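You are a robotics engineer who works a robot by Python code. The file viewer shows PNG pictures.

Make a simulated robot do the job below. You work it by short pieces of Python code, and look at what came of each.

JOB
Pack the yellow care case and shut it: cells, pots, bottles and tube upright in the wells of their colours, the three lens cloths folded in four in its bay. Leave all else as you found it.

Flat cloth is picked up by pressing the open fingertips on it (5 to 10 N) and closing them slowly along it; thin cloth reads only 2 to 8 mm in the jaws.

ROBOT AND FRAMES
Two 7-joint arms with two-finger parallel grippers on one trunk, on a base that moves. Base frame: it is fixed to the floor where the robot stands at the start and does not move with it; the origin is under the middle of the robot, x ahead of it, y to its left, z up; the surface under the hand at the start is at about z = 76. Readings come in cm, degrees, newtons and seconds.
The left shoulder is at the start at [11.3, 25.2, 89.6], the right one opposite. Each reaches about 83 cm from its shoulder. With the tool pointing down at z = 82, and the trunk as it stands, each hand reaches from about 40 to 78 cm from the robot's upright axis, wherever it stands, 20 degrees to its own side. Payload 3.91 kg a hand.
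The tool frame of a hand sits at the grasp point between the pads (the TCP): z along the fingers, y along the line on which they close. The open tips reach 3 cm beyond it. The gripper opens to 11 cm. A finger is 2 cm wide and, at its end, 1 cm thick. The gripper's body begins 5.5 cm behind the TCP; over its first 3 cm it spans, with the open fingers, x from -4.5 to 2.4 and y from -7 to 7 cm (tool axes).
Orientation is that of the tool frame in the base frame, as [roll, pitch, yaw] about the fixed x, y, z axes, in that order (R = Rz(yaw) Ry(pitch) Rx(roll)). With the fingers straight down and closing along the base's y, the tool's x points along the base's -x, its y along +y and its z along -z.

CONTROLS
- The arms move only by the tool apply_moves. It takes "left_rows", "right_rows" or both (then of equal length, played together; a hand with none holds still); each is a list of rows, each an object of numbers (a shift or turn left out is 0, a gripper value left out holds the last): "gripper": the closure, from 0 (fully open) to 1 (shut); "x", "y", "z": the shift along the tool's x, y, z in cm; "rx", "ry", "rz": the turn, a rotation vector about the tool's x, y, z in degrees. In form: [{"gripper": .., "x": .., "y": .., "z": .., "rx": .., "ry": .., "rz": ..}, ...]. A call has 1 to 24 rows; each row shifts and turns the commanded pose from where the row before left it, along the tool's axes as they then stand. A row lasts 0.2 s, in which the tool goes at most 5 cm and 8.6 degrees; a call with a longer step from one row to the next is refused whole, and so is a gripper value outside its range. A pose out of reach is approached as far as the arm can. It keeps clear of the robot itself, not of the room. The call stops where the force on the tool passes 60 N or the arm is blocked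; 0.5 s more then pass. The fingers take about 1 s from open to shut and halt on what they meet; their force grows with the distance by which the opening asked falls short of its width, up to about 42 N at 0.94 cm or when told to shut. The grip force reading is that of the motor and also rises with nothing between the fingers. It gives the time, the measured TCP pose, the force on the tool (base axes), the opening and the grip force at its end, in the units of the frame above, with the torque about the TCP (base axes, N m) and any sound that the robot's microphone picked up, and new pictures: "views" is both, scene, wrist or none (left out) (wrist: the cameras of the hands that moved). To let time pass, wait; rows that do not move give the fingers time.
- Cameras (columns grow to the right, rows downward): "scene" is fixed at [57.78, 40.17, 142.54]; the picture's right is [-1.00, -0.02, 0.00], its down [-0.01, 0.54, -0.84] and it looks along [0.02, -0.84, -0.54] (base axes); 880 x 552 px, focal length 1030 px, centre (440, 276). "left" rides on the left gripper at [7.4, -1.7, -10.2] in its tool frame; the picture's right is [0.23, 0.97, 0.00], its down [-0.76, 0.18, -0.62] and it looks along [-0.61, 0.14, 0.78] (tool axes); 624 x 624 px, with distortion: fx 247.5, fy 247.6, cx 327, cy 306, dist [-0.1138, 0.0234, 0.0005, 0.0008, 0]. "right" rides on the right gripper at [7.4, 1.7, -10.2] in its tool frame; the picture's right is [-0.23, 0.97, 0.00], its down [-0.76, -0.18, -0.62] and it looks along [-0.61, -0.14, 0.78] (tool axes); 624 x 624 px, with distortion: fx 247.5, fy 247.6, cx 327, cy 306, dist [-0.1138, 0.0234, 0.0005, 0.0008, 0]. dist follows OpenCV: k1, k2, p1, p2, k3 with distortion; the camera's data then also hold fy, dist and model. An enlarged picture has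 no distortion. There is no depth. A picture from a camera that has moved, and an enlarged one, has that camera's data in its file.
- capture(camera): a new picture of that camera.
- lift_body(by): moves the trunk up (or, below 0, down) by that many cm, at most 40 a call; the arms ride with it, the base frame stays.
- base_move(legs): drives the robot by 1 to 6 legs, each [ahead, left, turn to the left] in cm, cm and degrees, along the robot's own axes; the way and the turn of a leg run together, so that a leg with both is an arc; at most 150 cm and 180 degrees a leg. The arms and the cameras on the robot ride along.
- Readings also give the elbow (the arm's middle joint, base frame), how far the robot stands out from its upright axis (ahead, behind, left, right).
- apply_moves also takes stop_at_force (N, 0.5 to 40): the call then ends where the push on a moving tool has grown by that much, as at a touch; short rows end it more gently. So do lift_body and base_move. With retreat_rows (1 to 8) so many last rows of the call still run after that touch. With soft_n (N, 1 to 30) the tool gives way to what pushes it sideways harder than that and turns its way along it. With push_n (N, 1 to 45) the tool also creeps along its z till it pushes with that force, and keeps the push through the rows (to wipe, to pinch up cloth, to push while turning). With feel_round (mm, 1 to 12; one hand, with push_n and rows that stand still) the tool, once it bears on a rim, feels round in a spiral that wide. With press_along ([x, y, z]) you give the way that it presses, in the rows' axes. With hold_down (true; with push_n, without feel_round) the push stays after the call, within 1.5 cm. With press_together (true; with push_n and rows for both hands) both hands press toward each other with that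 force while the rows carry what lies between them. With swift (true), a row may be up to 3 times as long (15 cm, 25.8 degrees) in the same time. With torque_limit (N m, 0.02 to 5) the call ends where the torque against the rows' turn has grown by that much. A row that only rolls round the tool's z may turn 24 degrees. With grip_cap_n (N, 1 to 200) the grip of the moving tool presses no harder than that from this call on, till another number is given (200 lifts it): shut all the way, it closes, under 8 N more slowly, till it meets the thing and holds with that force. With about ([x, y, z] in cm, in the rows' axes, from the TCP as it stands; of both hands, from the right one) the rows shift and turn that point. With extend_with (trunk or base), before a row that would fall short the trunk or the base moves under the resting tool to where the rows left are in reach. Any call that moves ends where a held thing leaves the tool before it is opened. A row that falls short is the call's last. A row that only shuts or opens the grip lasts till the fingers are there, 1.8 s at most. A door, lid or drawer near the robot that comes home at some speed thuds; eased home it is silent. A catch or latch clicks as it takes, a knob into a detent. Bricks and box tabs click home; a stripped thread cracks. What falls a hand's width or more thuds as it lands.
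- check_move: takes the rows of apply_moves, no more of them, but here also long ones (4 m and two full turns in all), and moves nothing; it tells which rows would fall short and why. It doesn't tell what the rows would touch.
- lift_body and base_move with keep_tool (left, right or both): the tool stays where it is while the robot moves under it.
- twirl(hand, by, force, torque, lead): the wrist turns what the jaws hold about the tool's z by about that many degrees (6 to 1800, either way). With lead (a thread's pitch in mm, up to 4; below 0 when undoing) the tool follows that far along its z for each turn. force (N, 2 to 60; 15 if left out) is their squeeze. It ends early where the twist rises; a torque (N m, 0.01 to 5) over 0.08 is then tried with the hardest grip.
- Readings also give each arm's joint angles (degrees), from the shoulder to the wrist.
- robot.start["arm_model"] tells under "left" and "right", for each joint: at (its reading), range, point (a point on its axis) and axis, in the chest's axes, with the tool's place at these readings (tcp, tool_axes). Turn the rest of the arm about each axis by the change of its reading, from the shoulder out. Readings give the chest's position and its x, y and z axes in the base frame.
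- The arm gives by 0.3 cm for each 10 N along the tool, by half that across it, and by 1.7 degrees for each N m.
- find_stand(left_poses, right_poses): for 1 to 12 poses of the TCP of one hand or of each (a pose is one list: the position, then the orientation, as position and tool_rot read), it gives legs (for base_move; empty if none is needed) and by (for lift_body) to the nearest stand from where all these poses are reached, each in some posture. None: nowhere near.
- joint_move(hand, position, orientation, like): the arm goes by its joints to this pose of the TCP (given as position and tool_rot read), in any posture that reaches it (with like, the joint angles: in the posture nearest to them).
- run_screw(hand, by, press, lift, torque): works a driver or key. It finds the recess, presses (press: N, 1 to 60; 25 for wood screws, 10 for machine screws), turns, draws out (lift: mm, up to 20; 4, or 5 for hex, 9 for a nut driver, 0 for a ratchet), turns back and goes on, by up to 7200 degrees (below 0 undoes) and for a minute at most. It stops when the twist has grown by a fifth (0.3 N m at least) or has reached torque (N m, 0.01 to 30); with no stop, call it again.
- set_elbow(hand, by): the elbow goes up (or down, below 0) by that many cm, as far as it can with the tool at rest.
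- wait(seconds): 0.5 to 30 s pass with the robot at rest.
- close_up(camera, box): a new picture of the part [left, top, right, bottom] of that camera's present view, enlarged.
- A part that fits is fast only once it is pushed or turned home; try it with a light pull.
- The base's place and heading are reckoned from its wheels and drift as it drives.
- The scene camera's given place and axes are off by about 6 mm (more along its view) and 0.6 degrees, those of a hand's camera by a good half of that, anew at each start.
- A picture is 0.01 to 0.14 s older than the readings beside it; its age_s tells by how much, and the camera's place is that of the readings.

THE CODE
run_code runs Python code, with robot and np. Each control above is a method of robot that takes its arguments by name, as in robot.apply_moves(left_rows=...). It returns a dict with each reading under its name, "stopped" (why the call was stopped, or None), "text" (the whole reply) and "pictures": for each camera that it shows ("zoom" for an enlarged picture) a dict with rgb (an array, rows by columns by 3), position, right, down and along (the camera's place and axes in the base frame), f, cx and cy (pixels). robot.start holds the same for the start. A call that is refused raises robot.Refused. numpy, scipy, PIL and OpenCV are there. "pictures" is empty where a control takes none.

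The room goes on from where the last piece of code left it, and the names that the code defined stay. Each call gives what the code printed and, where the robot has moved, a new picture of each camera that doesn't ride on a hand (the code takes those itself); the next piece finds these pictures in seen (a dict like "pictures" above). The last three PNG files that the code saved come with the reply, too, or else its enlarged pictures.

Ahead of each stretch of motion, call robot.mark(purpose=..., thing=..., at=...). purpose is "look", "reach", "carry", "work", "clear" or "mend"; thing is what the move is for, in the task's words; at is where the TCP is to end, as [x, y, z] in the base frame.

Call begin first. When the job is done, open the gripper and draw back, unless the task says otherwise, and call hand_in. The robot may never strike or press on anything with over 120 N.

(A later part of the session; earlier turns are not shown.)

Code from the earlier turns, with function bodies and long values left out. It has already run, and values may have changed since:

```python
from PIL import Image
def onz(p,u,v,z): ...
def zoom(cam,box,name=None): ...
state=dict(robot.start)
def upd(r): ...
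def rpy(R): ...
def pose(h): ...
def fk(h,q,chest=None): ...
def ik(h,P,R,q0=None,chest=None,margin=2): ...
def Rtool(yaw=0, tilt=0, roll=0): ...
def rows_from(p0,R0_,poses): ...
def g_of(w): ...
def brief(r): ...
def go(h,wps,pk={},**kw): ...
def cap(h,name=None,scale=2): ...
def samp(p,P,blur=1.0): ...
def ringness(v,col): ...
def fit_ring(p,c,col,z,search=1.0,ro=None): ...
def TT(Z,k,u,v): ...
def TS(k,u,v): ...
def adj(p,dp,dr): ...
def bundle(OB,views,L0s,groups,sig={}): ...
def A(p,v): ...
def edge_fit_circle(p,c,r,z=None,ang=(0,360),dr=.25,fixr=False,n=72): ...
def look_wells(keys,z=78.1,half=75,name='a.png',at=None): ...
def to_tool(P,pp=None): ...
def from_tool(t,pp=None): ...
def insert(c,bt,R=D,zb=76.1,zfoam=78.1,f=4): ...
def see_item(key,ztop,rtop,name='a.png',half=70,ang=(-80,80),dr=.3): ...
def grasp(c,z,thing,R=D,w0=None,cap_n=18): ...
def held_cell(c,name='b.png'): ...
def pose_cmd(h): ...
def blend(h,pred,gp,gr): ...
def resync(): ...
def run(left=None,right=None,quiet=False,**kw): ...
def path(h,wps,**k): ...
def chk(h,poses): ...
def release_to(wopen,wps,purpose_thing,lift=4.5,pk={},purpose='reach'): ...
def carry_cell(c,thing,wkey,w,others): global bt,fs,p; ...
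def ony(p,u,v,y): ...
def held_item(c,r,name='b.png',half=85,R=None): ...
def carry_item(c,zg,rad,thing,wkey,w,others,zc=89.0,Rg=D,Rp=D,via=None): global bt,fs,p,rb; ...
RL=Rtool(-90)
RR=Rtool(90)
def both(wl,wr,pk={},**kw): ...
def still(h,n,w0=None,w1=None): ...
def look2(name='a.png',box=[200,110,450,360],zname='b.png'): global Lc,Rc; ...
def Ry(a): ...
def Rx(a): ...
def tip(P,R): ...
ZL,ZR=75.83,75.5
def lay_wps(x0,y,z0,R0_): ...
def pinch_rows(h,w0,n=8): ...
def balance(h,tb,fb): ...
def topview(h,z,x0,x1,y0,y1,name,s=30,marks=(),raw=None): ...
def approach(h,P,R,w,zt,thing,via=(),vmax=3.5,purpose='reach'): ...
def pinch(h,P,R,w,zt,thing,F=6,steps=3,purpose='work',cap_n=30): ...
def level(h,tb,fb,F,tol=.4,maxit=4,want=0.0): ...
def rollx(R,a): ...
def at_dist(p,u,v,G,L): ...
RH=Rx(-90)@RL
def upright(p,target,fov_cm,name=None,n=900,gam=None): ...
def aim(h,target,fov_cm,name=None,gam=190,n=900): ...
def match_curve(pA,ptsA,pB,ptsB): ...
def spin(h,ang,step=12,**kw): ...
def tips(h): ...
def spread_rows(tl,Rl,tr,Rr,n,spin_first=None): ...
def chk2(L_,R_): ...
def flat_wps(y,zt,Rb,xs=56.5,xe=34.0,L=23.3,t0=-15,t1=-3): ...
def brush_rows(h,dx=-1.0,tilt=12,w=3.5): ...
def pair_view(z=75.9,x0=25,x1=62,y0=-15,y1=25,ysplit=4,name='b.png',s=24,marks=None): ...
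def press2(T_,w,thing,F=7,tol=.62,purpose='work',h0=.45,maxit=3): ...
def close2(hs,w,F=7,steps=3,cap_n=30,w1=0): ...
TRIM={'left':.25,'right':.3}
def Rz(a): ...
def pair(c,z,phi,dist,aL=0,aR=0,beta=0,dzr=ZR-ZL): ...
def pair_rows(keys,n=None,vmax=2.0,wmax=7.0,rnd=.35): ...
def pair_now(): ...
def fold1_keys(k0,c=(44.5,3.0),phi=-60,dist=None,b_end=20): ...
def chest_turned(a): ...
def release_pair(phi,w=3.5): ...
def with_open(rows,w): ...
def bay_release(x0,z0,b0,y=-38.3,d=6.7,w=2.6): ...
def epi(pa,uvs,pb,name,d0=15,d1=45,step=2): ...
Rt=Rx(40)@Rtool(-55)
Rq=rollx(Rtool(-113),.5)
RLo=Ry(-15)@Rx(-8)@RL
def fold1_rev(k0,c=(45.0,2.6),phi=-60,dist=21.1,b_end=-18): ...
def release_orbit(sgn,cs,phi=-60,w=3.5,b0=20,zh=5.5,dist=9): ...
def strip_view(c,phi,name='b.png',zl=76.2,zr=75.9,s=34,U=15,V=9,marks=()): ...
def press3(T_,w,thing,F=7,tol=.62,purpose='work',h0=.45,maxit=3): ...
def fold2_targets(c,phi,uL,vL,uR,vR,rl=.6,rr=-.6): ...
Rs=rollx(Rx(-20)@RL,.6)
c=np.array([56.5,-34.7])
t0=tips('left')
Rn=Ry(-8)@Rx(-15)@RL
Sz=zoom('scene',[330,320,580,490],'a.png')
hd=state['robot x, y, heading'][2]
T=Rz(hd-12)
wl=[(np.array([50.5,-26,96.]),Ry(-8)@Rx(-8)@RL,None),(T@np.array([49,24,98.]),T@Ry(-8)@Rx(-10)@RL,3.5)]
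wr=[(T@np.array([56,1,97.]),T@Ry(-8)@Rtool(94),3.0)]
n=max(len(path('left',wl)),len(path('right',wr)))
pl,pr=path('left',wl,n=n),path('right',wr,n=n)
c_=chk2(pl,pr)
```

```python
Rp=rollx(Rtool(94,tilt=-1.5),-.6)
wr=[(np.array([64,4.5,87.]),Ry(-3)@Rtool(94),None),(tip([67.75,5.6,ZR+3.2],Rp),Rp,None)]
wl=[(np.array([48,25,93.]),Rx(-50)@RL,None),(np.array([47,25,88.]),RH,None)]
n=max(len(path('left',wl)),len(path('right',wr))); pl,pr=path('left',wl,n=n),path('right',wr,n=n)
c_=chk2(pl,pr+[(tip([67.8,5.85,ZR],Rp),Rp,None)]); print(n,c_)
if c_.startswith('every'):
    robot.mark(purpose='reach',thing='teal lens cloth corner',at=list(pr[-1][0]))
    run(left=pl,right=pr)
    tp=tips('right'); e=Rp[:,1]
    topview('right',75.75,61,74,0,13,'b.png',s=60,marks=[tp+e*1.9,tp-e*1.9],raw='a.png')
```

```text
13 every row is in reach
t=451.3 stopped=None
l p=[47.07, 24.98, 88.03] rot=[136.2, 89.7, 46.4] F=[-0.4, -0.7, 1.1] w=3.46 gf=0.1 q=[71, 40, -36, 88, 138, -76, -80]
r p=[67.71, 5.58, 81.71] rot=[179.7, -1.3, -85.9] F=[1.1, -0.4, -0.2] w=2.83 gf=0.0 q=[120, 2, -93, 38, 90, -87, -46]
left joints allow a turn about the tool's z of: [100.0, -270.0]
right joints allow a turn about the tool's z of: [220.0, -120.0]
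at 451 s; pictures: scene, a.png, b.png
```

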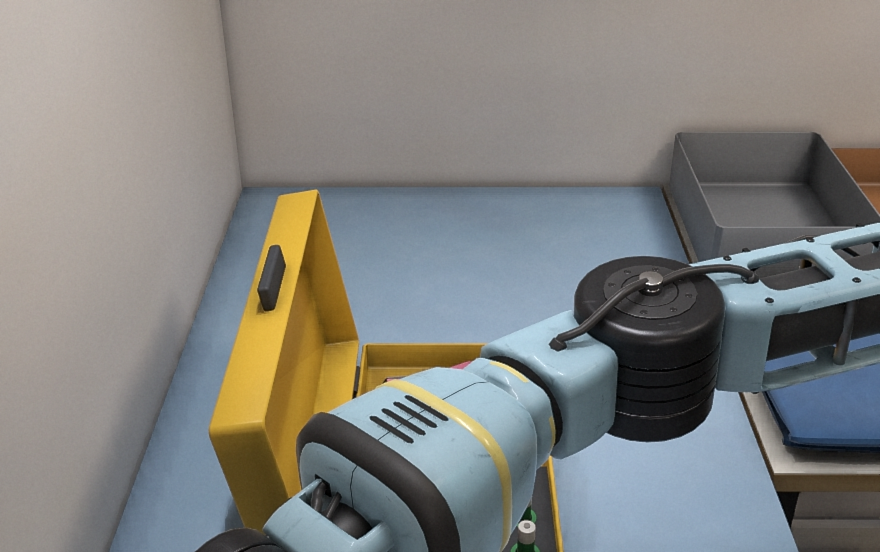

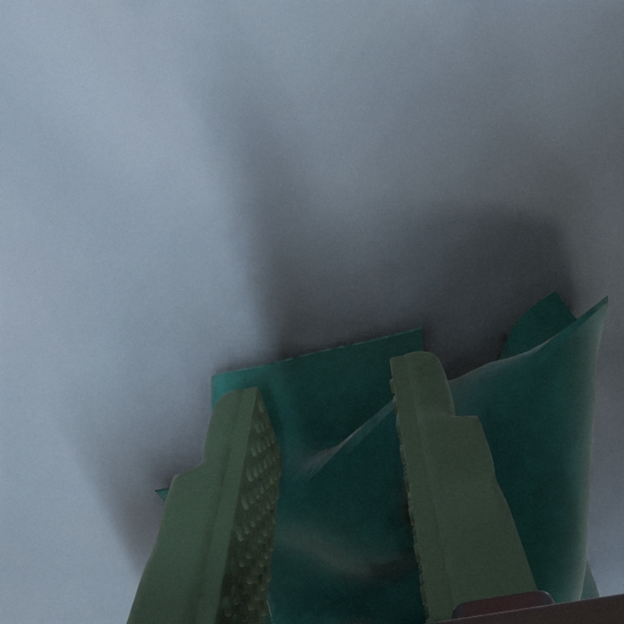

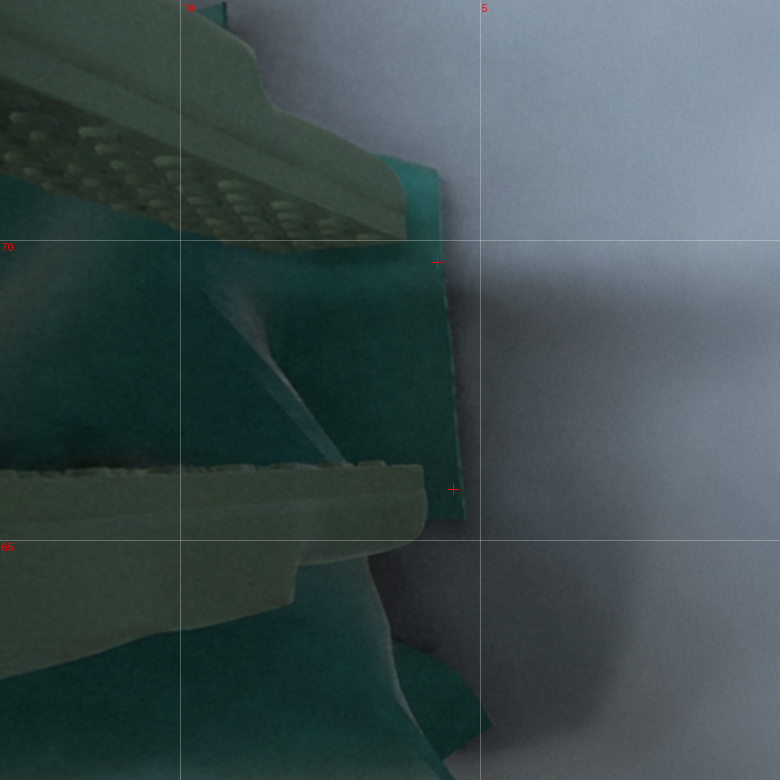

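```python
ok,base=press3({'right':([67.9,5.55,ZR+.1],Rp)},None,'teal lens cloth corner',F=7)
print(ok,tips('right'))
a=zoom('right',[240,180,420,360],'a.png')
if ok:
    close2(['right'],2.85,F=7,steps=3,cap_n=22)
    a=zoom('right',[250,190,410,350],'b.png')
```

```text
right [179.5, -1.2, -85.8] N 7.4 N(+y finger) -0.3 N(-y finger) 7.7 tau [ 0.12 -0.07 -0.02]
  roll {'right': np.float64(0.24)}
right [179.9, -1.5, -85.8] N 7.2 N(+y finger) -0.1 N(-y finger) 7.3 tau [ 0.1  -0.06  0.01]
  roll {'right': np.float64(0.31)}
right [-179.8, -1.3, -86.3] N 6.8 N(+y finger) -0.2 N(-y finger) 7.0 tau [ 0.14 -0.15  0.  ]
  roll {'right': np.float64(0.41)}
right [-179.5, -1.5, -86.3] N 7.5 N(+y finger) -0.3 N(-y finger) 7.8 tau [ 0.12 -0.16 -0.02]
False [67.94159702  5.56789472 75.6910331 ]
at 456 s; pictures: scene, a.png
```

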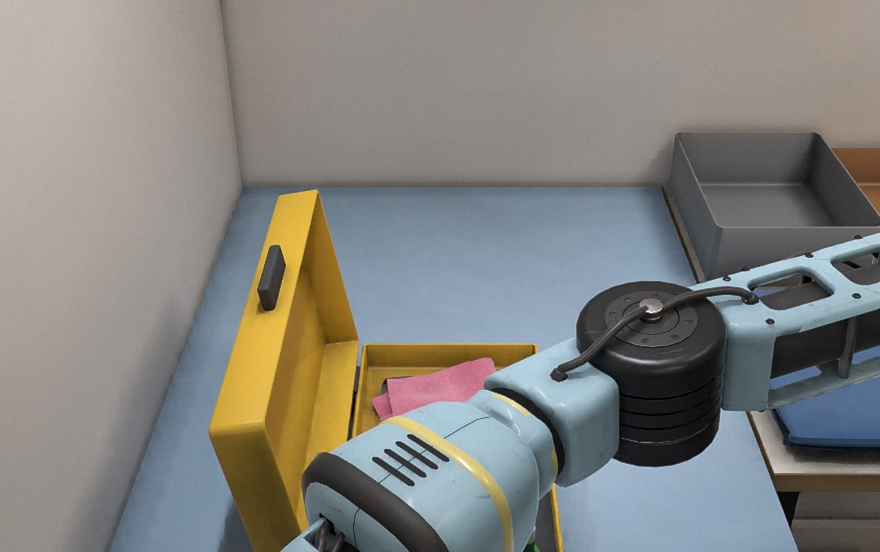

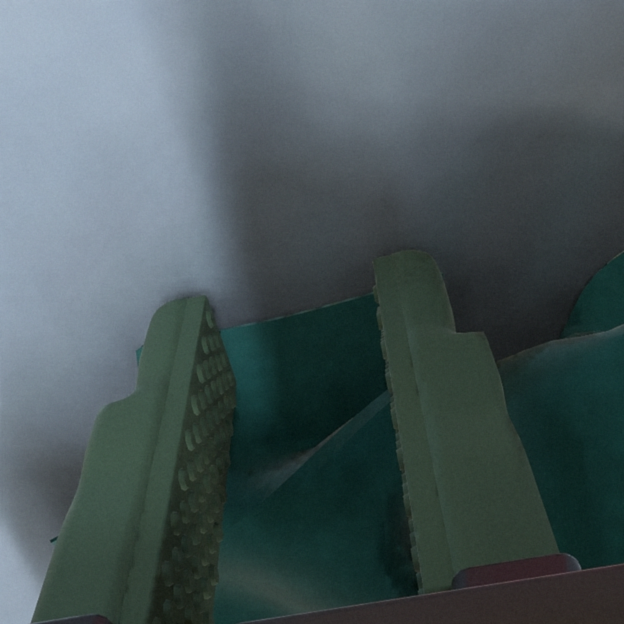

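```python
def level_more(h,base,step,F=7,maxit=4,tol=.65):
    for it in range(maxit):
        p0,R=pose_cmd(h); Rn=rollx(R,step); run(**{h:[(tip(p0+3*R[:,2],Rn),Rn,None)]*3},push_n=F,quiet=True)
        print(state[h+'_tool_rot'],end=' '); N,diff,dd=balance(h,*base[h]); e=diff/max(N,1)
        if abs(e)<tol: TRIM[h]=-diff*dd*1.8; return True
        if -e*step<0: step=-step*.5
    return False
ok=level_more('right',base,1.0)
print(ok)
if ok:
    close2(['right'],2.85,F=7,steps=3,cap_n=22)
a=zoom('right',[250,190,410,350],'b.png')
```

```text
[-179.0, -1.3, -86.2] N 7.3 N(+y finger) 4.3 N(-y finger) 3.1 tau [-0.03 -0.1  -0.03]
True
t=458.6 stopped=None
l p=[47.0, 24.98, 88.04] rot=[142.9, 89.6, 53.1] F=[-0.4, -0.7, 1.1] w=3.46 gf=0.1 q=[71, 40, -36, 88, 138, -76, -80]
r p=[67.87, 5.58, 78.68] rot=[-178.6, -1.4, -86.3] F=[1.7, -0.7, 7.2] w=0.0 gf=13.2 q=[117, 2, -93, 39, 87, -84, -45]
right joints allow a turn about the tool's z of: [210.0, -120.0]
at 459 s; pictures: scene, b.png
```

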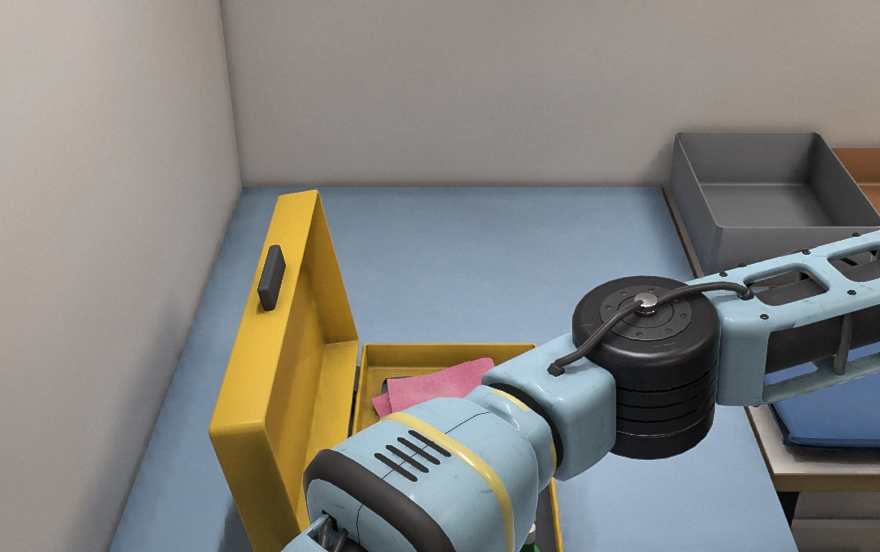

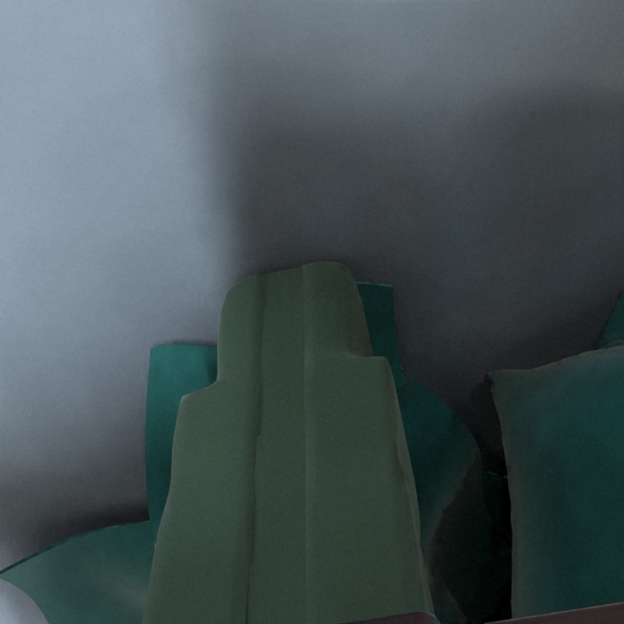

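```python
t0=tips('right'); _,R=pose_cmd('right')
robot.mark(purpose='mend',thing='teal lens cloth corner',at=list(tip(t0+[0,0,3],R)))
run(right=[(tip(t0+[0,0,.8],R),R,None),(tip(t0+[0,-.1,2.0],R),R,g_of(1.5)),(tip(t0+[0,-.3,3.0],R),R,g_of(3.0)),(tip(t0+[0,-.4,3.4],R),R,g_of(3.8))])
tp=tips('right'); e=R[:,1]
topview('right',75.75,61,74,0,13,'b.png',s=60,marks=[tp+e*2.4,tp-e*2.4],raw='a.png')
I=np.array(Image.open('b.png')); Image.fromarray((255*np.clip(I/170,0,1)**.7).astype(np.uint8)).save('b.png')
I=np.array(Image.open('a.png')); Image.fromarray((255*np.clip(I/170,0,1)**.7).astype(np.uint8)).save('a.png')
```

```text
t=459.6 stopped=None
l p=[47.05, 24.99, 88.04] rot=[145.0, 89.7, 55.2] F=[0.1, -0.7, 1.0] w=3.46 gf=0.0 q=[71, 40, -36, 88, 138, -76, -80]
r p=[67.88, 5.22, 81.73] rot=[-178.6, -1.4, -86.3] F=[0.8, -0.4, 0.3] w=3.78 gf=0.0 q=[120, 4, -91, 42, 87, -87, -44]
right joints allow a turn about the tool's z of: [210.0, -120.0]
at 460 s; pictures: scene, b.png, a.png
```

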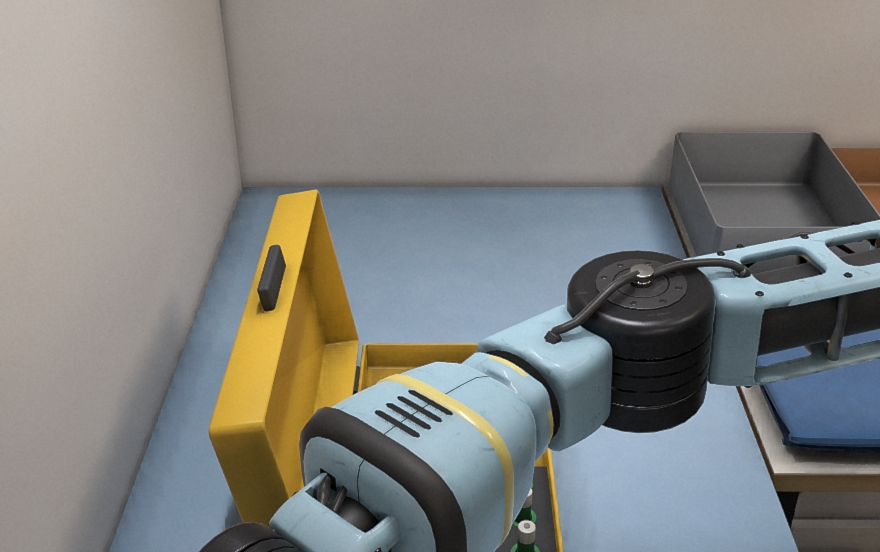

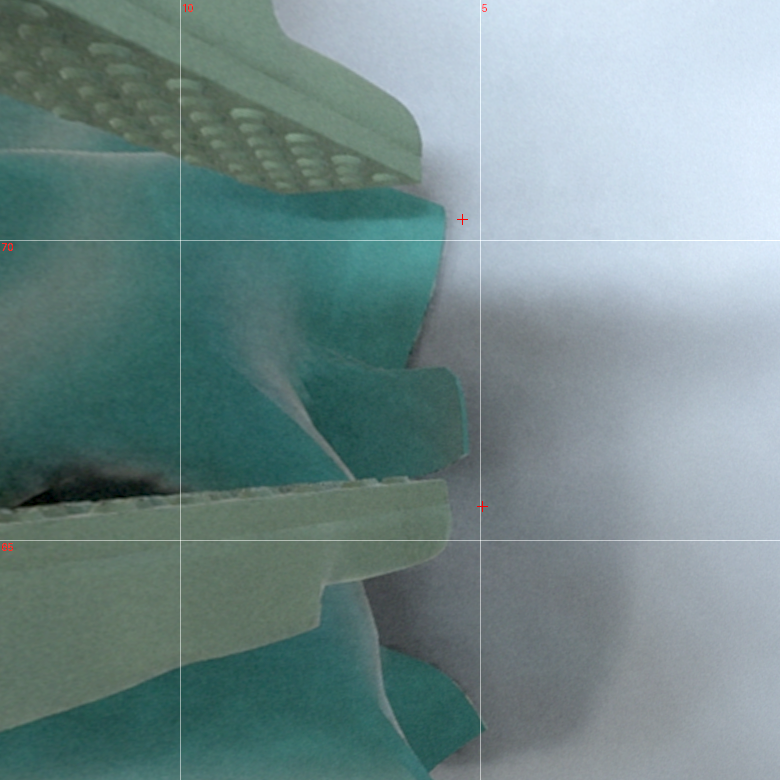

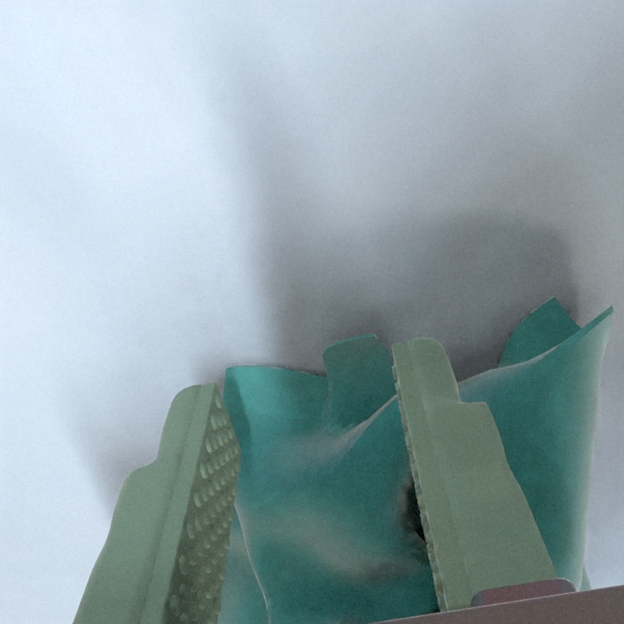

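```python
z_=zoom('right',[290,205,380,295])
Image.fromarray((255*np.clip(z_['rgb']/150.,0,1)**.65).astype(np.uint8)).resize((1000,1000),Image.LANCZOS).save('a.png')
print(z_['position'])
l_=aim('left',[67,6,77],16,'b.png')
```

```text
[66.38 -2.06 92.04]
at 460 s; pictures: a.png, b.png
```

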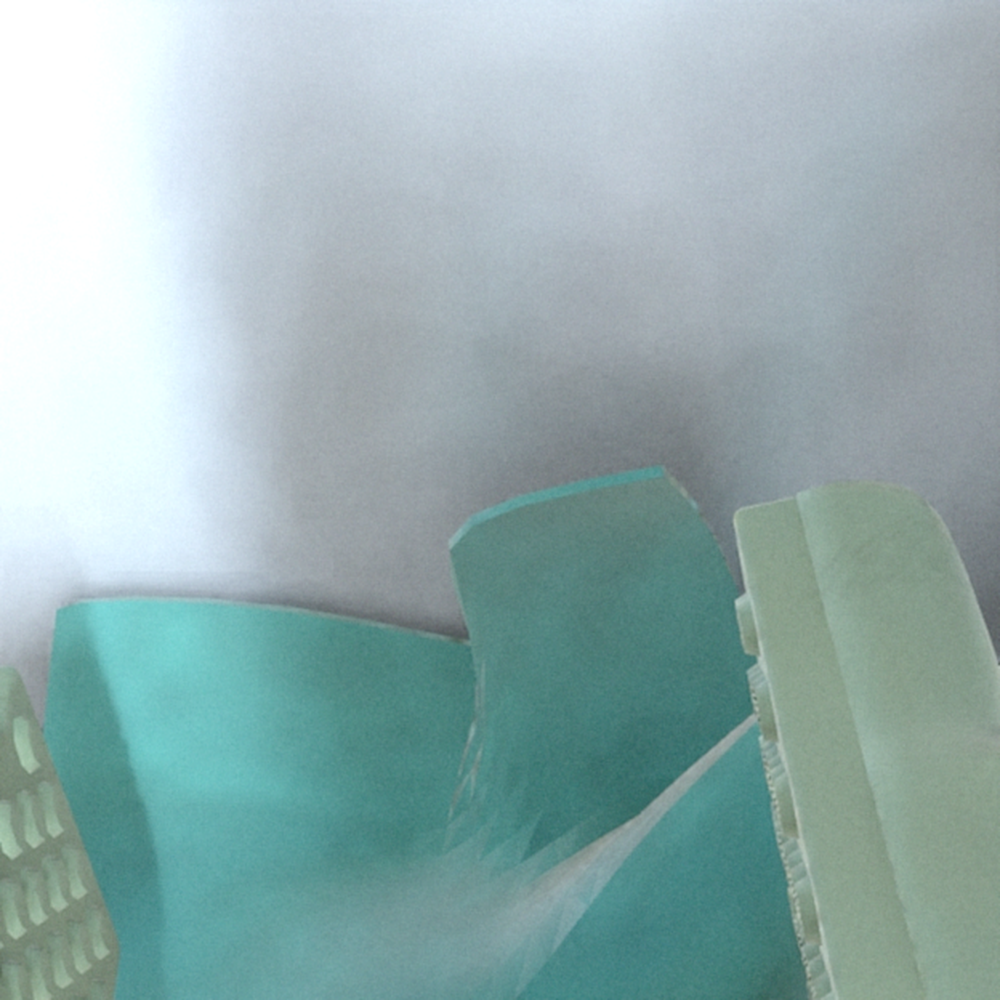

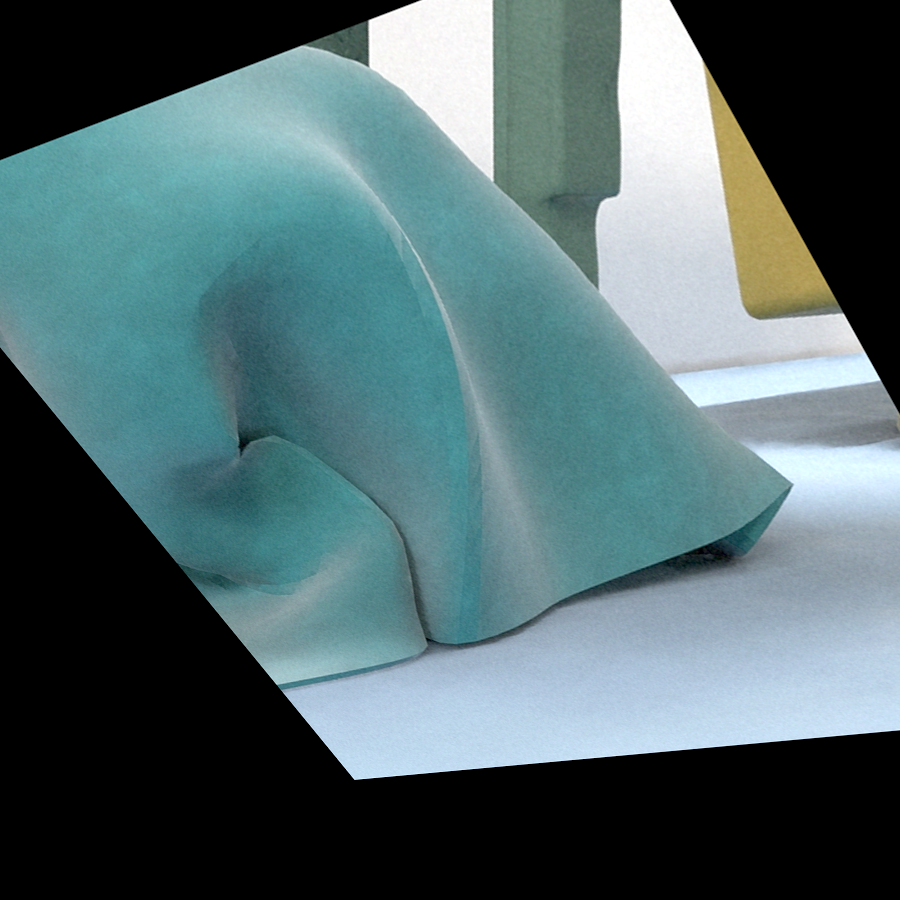

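```python
_,R=pose_cmd('right'); Rp2=rollx(Rtool(94,tilt=-1),1.0)
ok,base=press3({'right':([67.8,5.7,ZR+.15],Rp2)},None,'teal lens cloth corner',F=7,purpose='mend',tol=.8,maxit=2)
print(ok,tips('right'))
z_=zoom('right',[260,200,400,340]); Image.fromarray((255*np.clip(z_['rgb']/150.,0,1)**.65).astype(np.uint8)).save('a.png')
```

```text
right [-178.8, -1.3, -85.8] N 6.7 N(+y finger) -1.1 N(-y finger) 7.8 tau [0.17 0.01 0.02]
  roll {'right': np.float64(0.28)}
right [-178.4, -1.1, -85.8] N 6.2 N(+y finger) -1.8 N(-y finger) 8.1 tau [ 0.22 -0.05 -0.  ]
  roll {'right': np.float64(0.36)}
right [-178.0, -0.9, -85.8] N 6.9 N(+y finger) 1.2 N(-y finger) 5.7 tau [ 0.13 -0.06  0.03]
True [67.84098676  5.75148273 75.60209277]
at 463 s; pictures: scene, a.png
```

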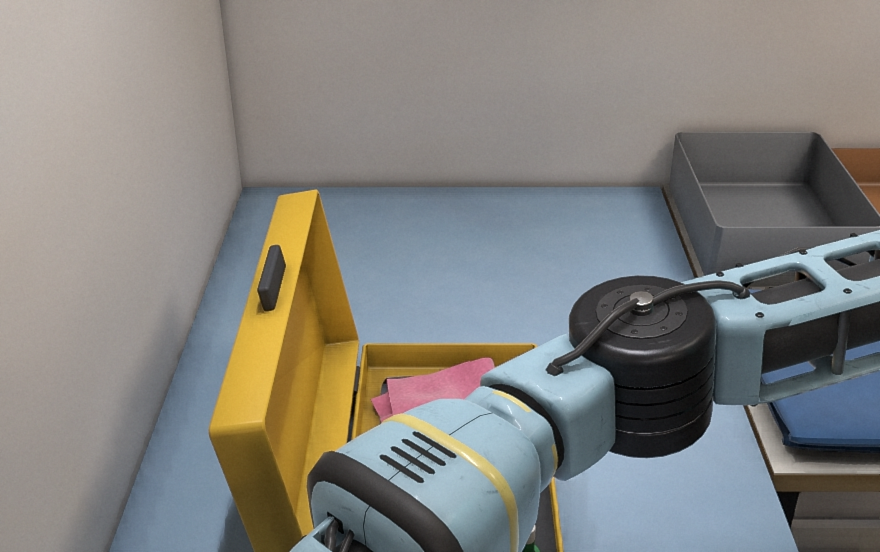

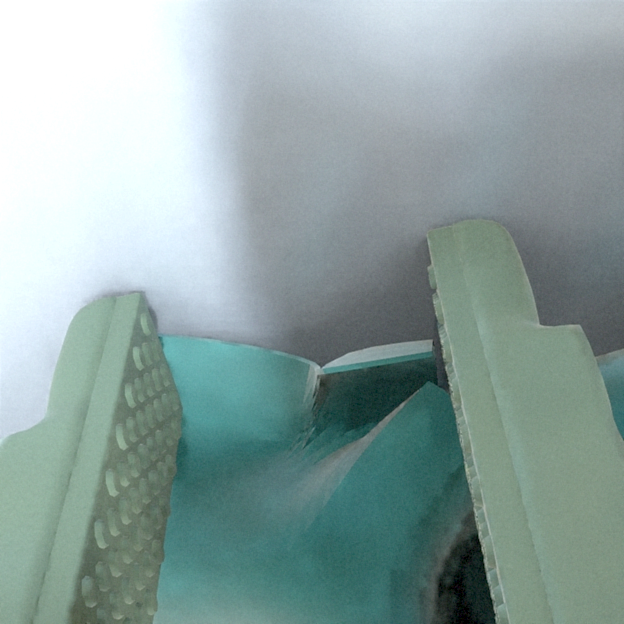

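```python
for nm,(u,v) in dict(corner=(432,341),root=(322,370),edge=(165,337),pleat=(430,382),f1=(428,232),f2=(140,293)).items(): print(nm,[np.round(onz(z_,u,v,z),2).tolist() for z in(75.6,76.2,76.8,77.4)])
```

```text
corner [[66.05, 6.46, 75.6], [66.05, 6.09, 76.2], [66.06, 5.73, 76.8], [66.07, 5.36, 77.4]]
root [[67.67, 6.73, 75.6], [67.6, 6.36, 76.2], [67.54, 5.98, 76.8], [67.47, 5.6, 77.4]]
edge [[69.83, 5.89, 75.6], [69.66, 5.55, 76.2], [69.5, 5.21, 76.8], [69.34, 4.87, 77.4]]
pleat [[66.13, 7.15, 75.6], [66.13, 6.75, 76.2], [66.14, 6.35, 76.8], [66.14, 5.96, 77.4]]
f1 [[65.97, 4.77, 75.6], [65.98, 4.48, 76.2], [65.99, 4.2, 76.8], [66.0, 3.91, 77.4]]
f2 [[70.01, 5.14, 75.6], [69.84, 4.84, 76.2], [69.67, 4.53, 76.8], [69.49, 4.23, 77.4]]
at 463 s; pictures: none, as the robot has not moved
```

```python
robot.mark(purpose='work',thing='teal lens cloth corner',at=list(pose_cmd('right')[0]))
close2(['right'],3.8,F=7,steps=3,cap_n=25)
z_=zoom('right',[260,200,400,340]); Image.fromarray((255*np.clip(z_['rgb']/150.,0,1)**.65).astype(np.uint8)).save('a.png')
```

```text
t=465.7 stopped=None
l p=[47.0, 24.99, 88.05] rot=[143.0, 89.6, 53.2] F=[0.1, -0.8, 0.8] w=3.46 gf=0.0 q=[71, 40, -36, 88, 138, -76, -80]
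r p=[67.74, 5.81, 78.65] rot=[-177.8, -1.1, -85.8] F=[2.0, -0.2, 7.1] w=0.23 gf=41.5 q=[117, 3, -91, 41, 85, -84, -44]
right joints allow a turn about the tool's z of: [210.0, -120.0]
at 466 s; pictures: scene, a.png
```

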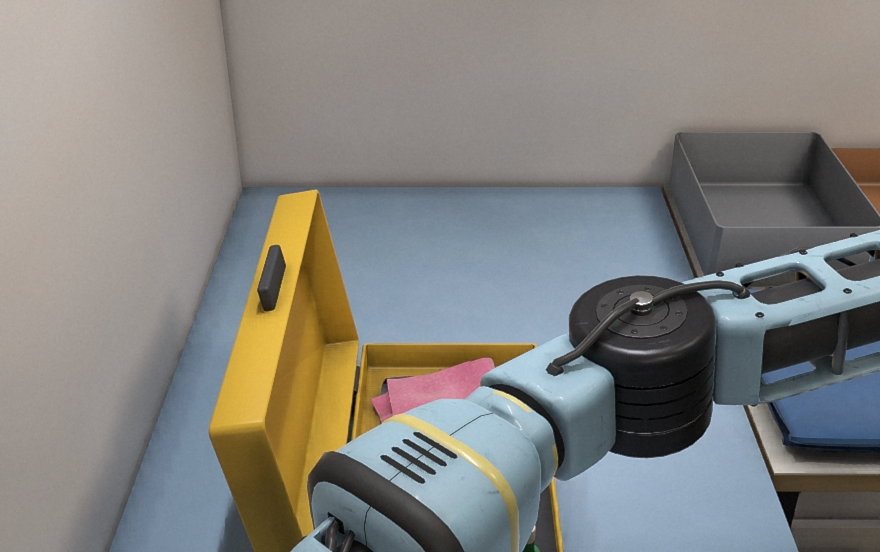

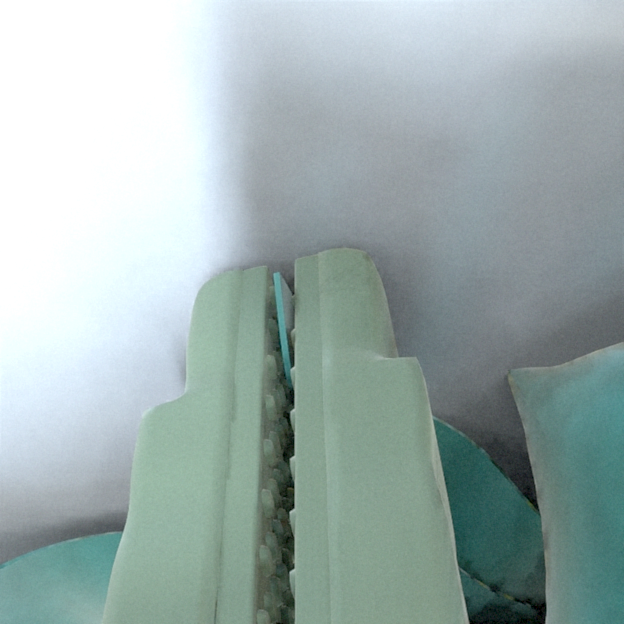

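```python
_,R=pose_cmd('right')
wr=[(np.array([67,5.2,83.]),R,None),(np.array([60,4,99.]),Ry(-8)@Rtool(92),None),(np.array([46,7,111.5]),Ry(-12)@Rx(10)@Rtool(90),None)]
pr=path('right',wr,vmax=2.8,rnd=5); c_=chk('right',pr); print(c_)
if c_.startswith('every'):
    robot.mark(purpose='carry',thing='teal lens cloth, by its corner',at=[46,7,111.5])
    run(right=pr); robot.wait(seconds=0.8)
    l_=aim('left',[47,8,93],42,'b.png'); r_=aim('right',[47,8,90],30,'a.png')
```

```text
every row is in reach
t=469.7 stopped=None
l p=[47.05, 24.96, 88.04] rot=[146.1, 89.7, 56.3] F=[0.0, -0.3, 0.7] w=3.46 gf=0.1 q=[71, 40, -36, 88, 138, -76, -80]
r p=[46.08, 6.99, 111.23] rot=[-168.4, 9.5, -88.1] F=[0.9, 0.3, -0.5] w=0.24 gf=25.6 q=[145, 18, -72, 96, 102, -102, 3]
right joints allow a turn about the tool's z of: [170.0, -170.0]
at 472 s; pictures: scene, b.png, a.png
```

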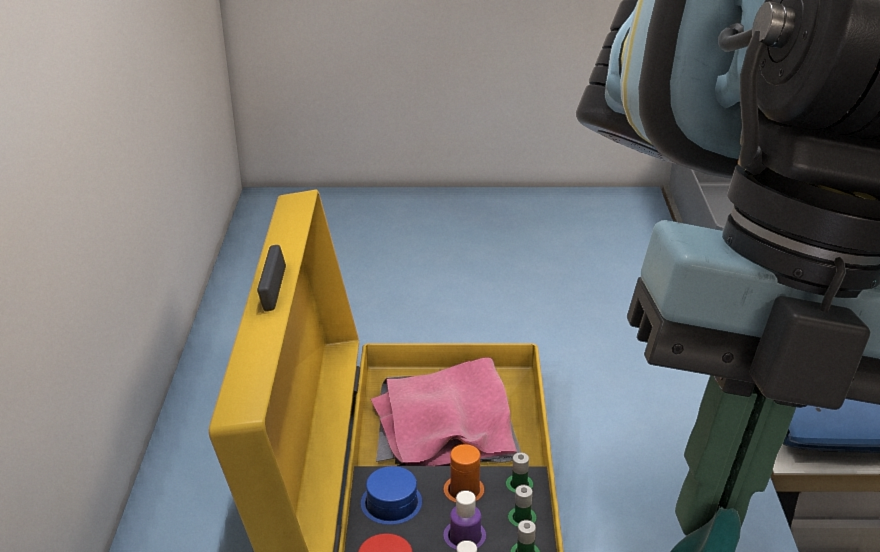

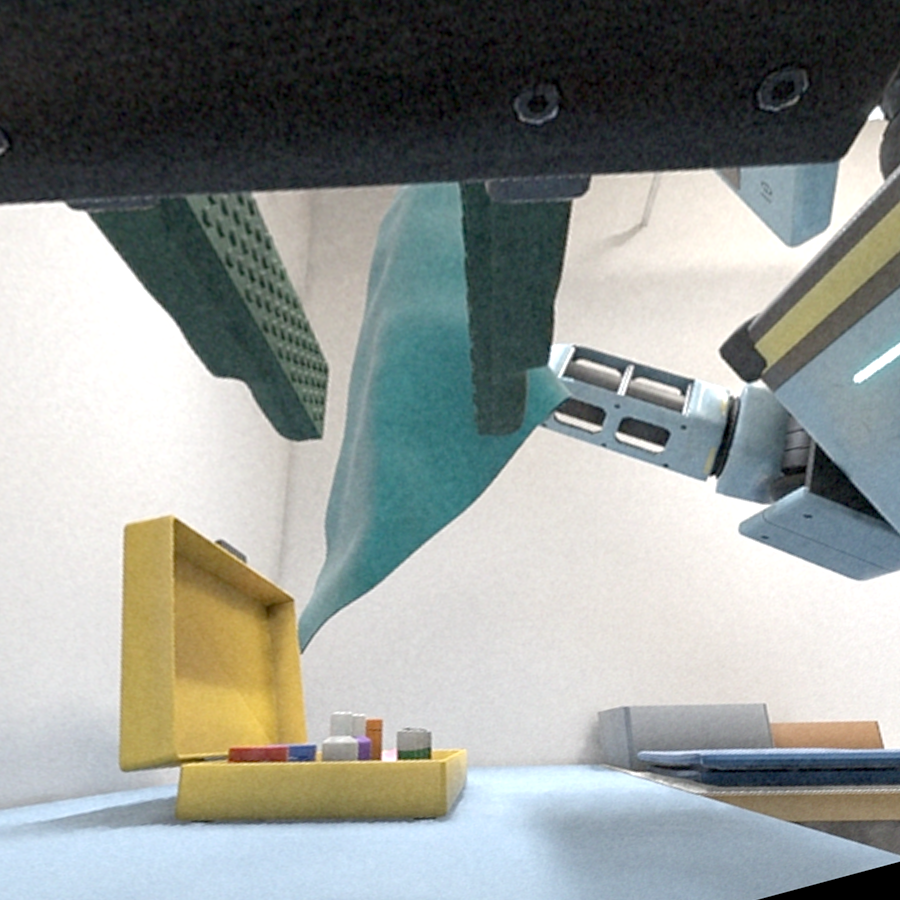

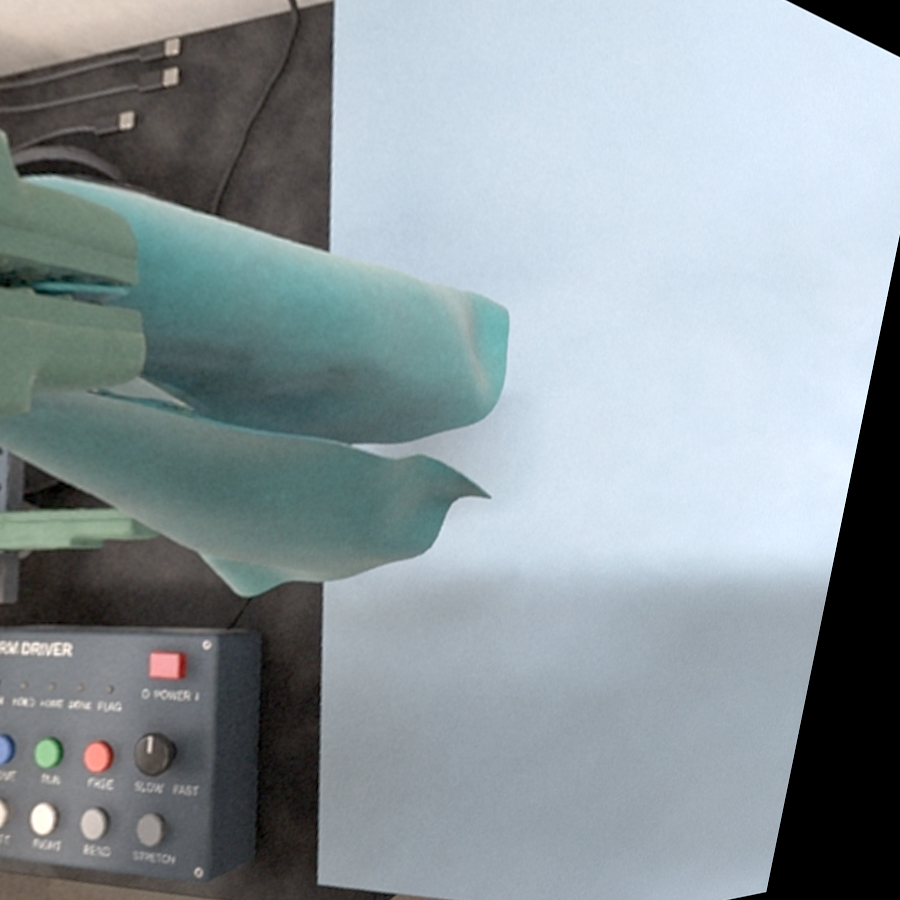

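```python
t=tips('right'); print(t)
for nm,(u,v) in dict(tip=(490,497),edge1=(420,456),edge0=(350,445),bot=(432,548),bot2=(330,580),lobe=(500,390)).items():
    print(nm,[np.round(onz(r_,u,v,z),1).tolist() for z in(88,90,92,94)])
r2=aim('right',[45,5,90],16,'a.png'); epi(l_,[(567,393),(303,652),(480,495)],r_,'b.png',18,40,3)
Sz=zoom('scene',[620,420,820,552],'c.png')
```

```text
[ 46.63403953   7.51258972 108.51303263]
tip [[45.6, 7.2, 88.0], [45.4, 6.6, 90.0], [45.2, 6.0, 92.0], [45.0, 5.4, 94.0]]
edge1 [[47.1, 9.8, 88.0], [46.8, 9.1, 90.0], [46.6, 8.3, 92.0], [46.3, 7.6, 94.0]]
edge0 [[47.7, 12.6, 88.0], [47.3, 11.7, 90.0], [47.0, 10.7, 92.0], [46.7, 9.8, 94.0]]
bot [[43.8, 9.4, 88.0], [43.8, 8.6, 90.0], [43.7, 7.9, 92.0], [43.6, 7.2, 94.0]]
bot2 [[42.7, 13.3, 88.0], [42.7, 12.3, 90.0], [42.7, 11.4, 92.0], [42.7, 10.4, 94.0]]
lobe [[49.3, 6.8, 88.0], [48.9, 6.3, 90.0], [48.5, 5.7, 92.0], [48.1, 5.1, 94.0]]
at 472 s; pictures: a.png, b.png, c.png
```

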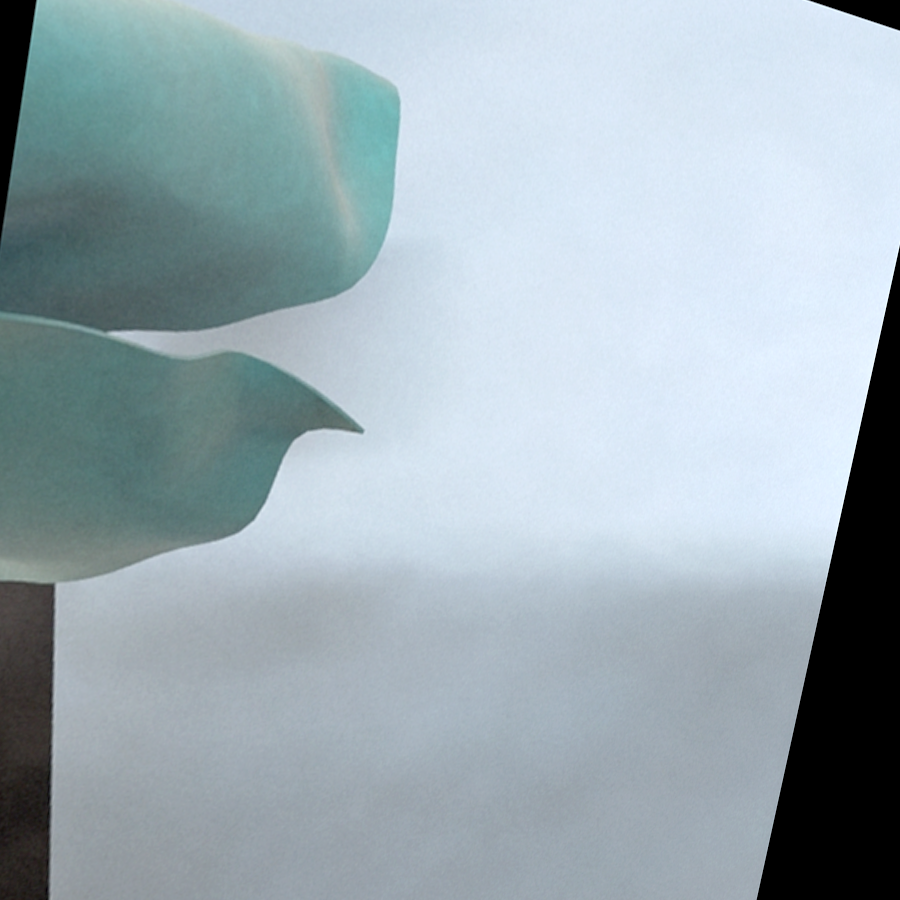

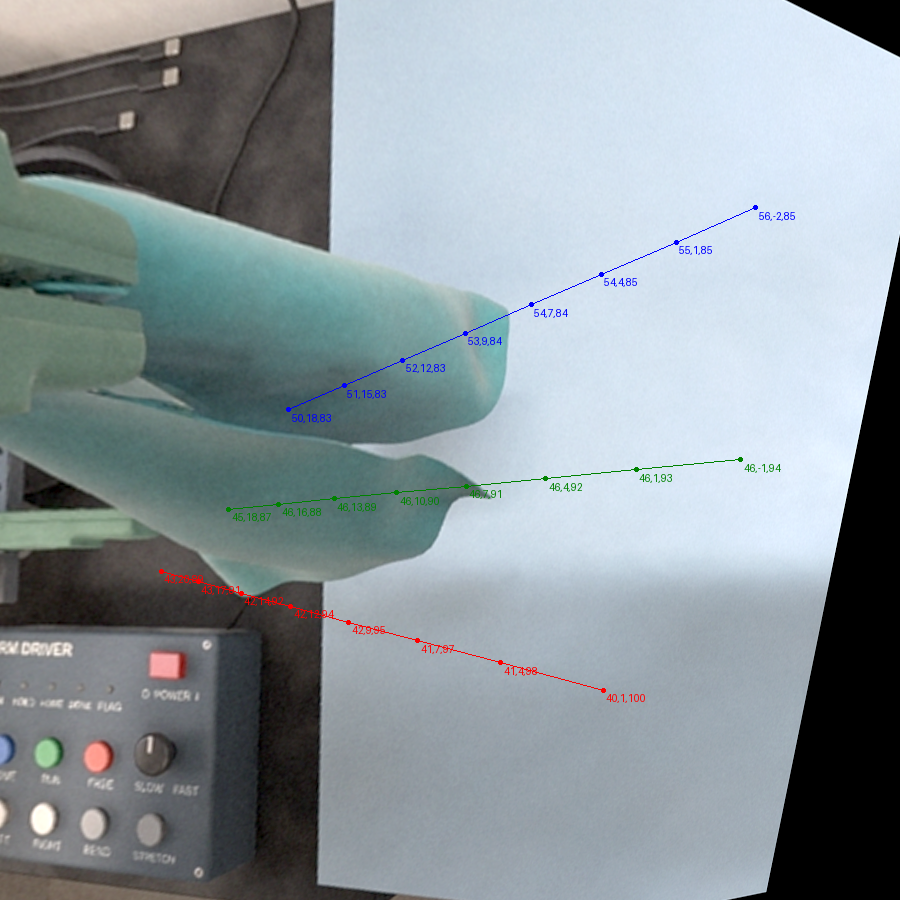

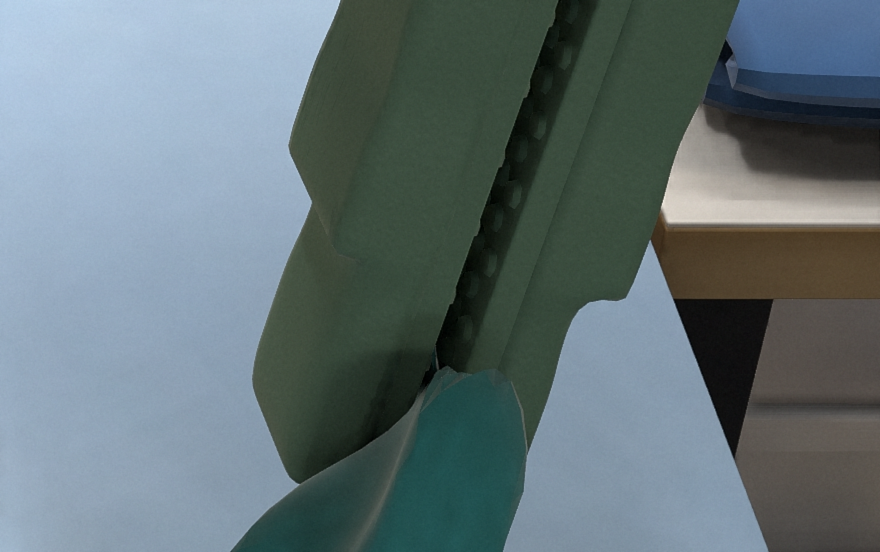

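```python
robot.mark(purpose='work',thing='teal lens cloth, turn a side corner to the left hand',at=list(pose_cmd('right')[0]))
spin('right',-140,step=11); robot.wait(seconds=0.8)
l_=aim('left',[47,8,93],32,'b.png'); r_=aim('right',[47,8,90],26,'a.png')
```

```text
t=474.9 stopped=None
l p=[47.06, 24.97, 88.03] rot=[147.2, 89.7, 57.5] F=[0.2, -0.3, 1.0] w=3.46 gf=0.1 q=[71, 40, -36, 88, 138, -76, -80]
r p=[46.13, 6.95, 111.15] rot=[164.8, -0.2, 130.9] F=[1.5, -0.3, -0.2] w=0.23 gf=25.1 q=[154, 20, -83, 97, 109, -93, 141]
right joints allow a turn about the tool's z of: [30.0, -310.0]
at 477 s; pictures: scene, b.png, a.png
```

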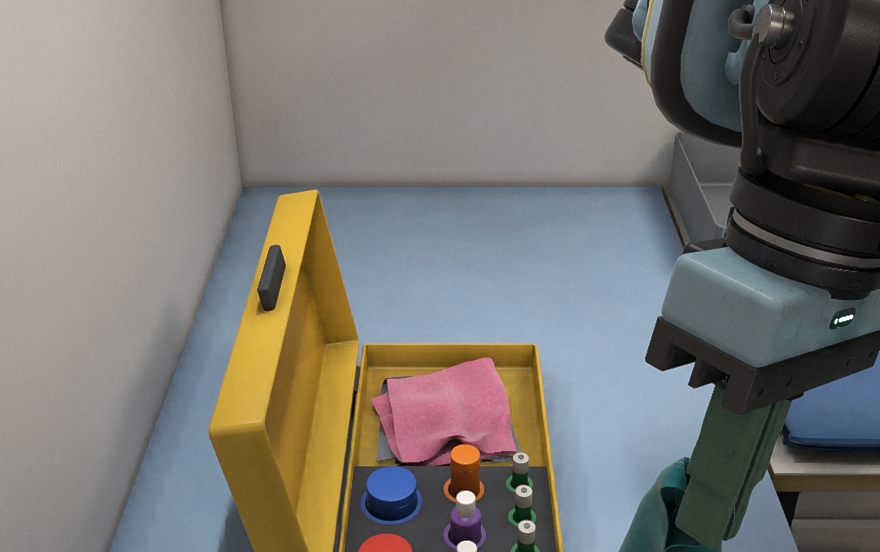

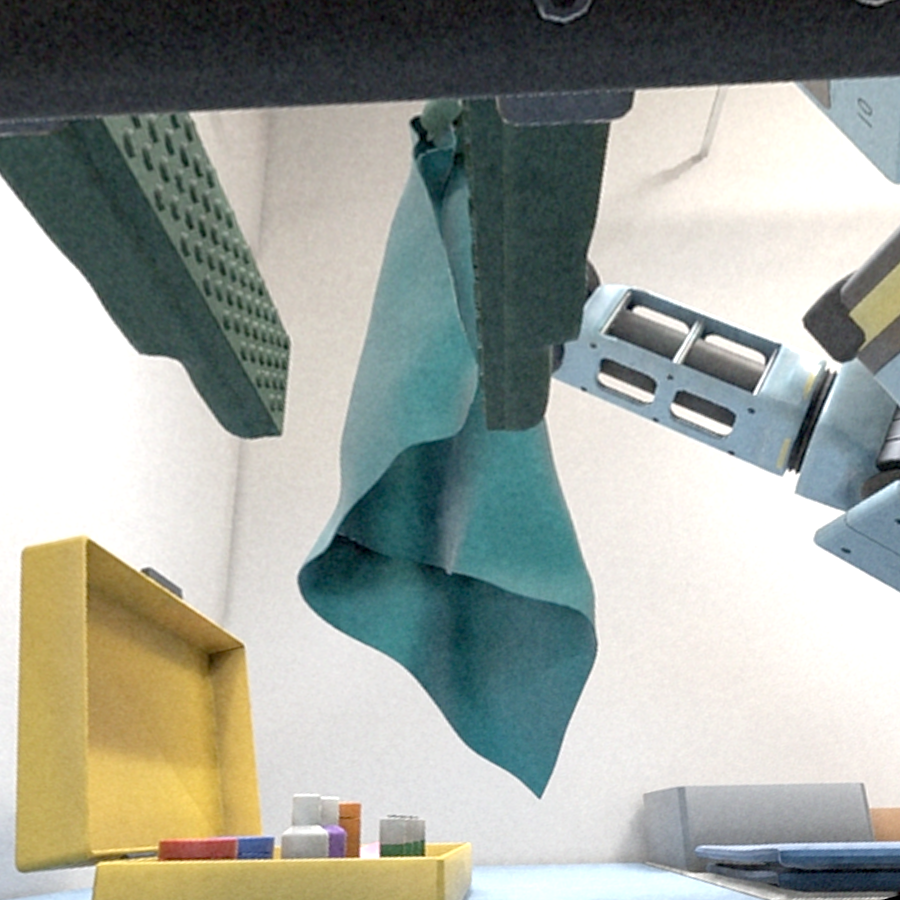

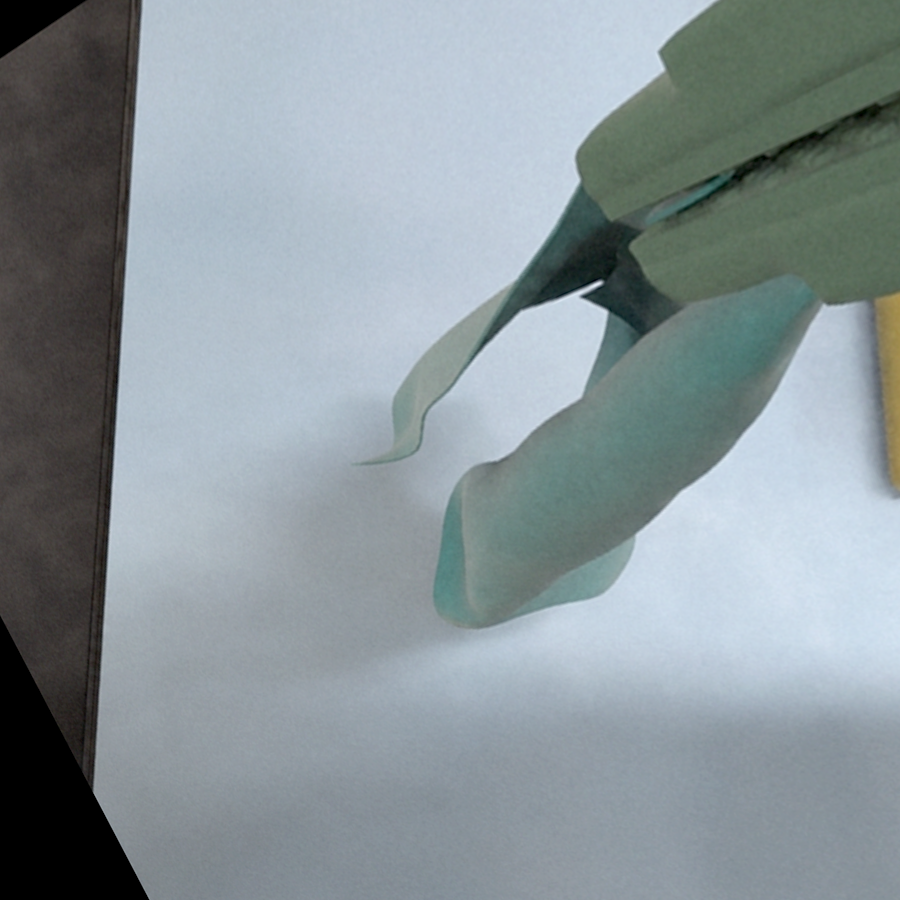

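```python
l2=aim('left',[46.5,11,93],12,'c.png')
epi(r_,[(354,464),(420,445),(393,410)],l2,'b.png',22,38,1)
```

```text
at 477 s; pictures: c.png, b.png
```

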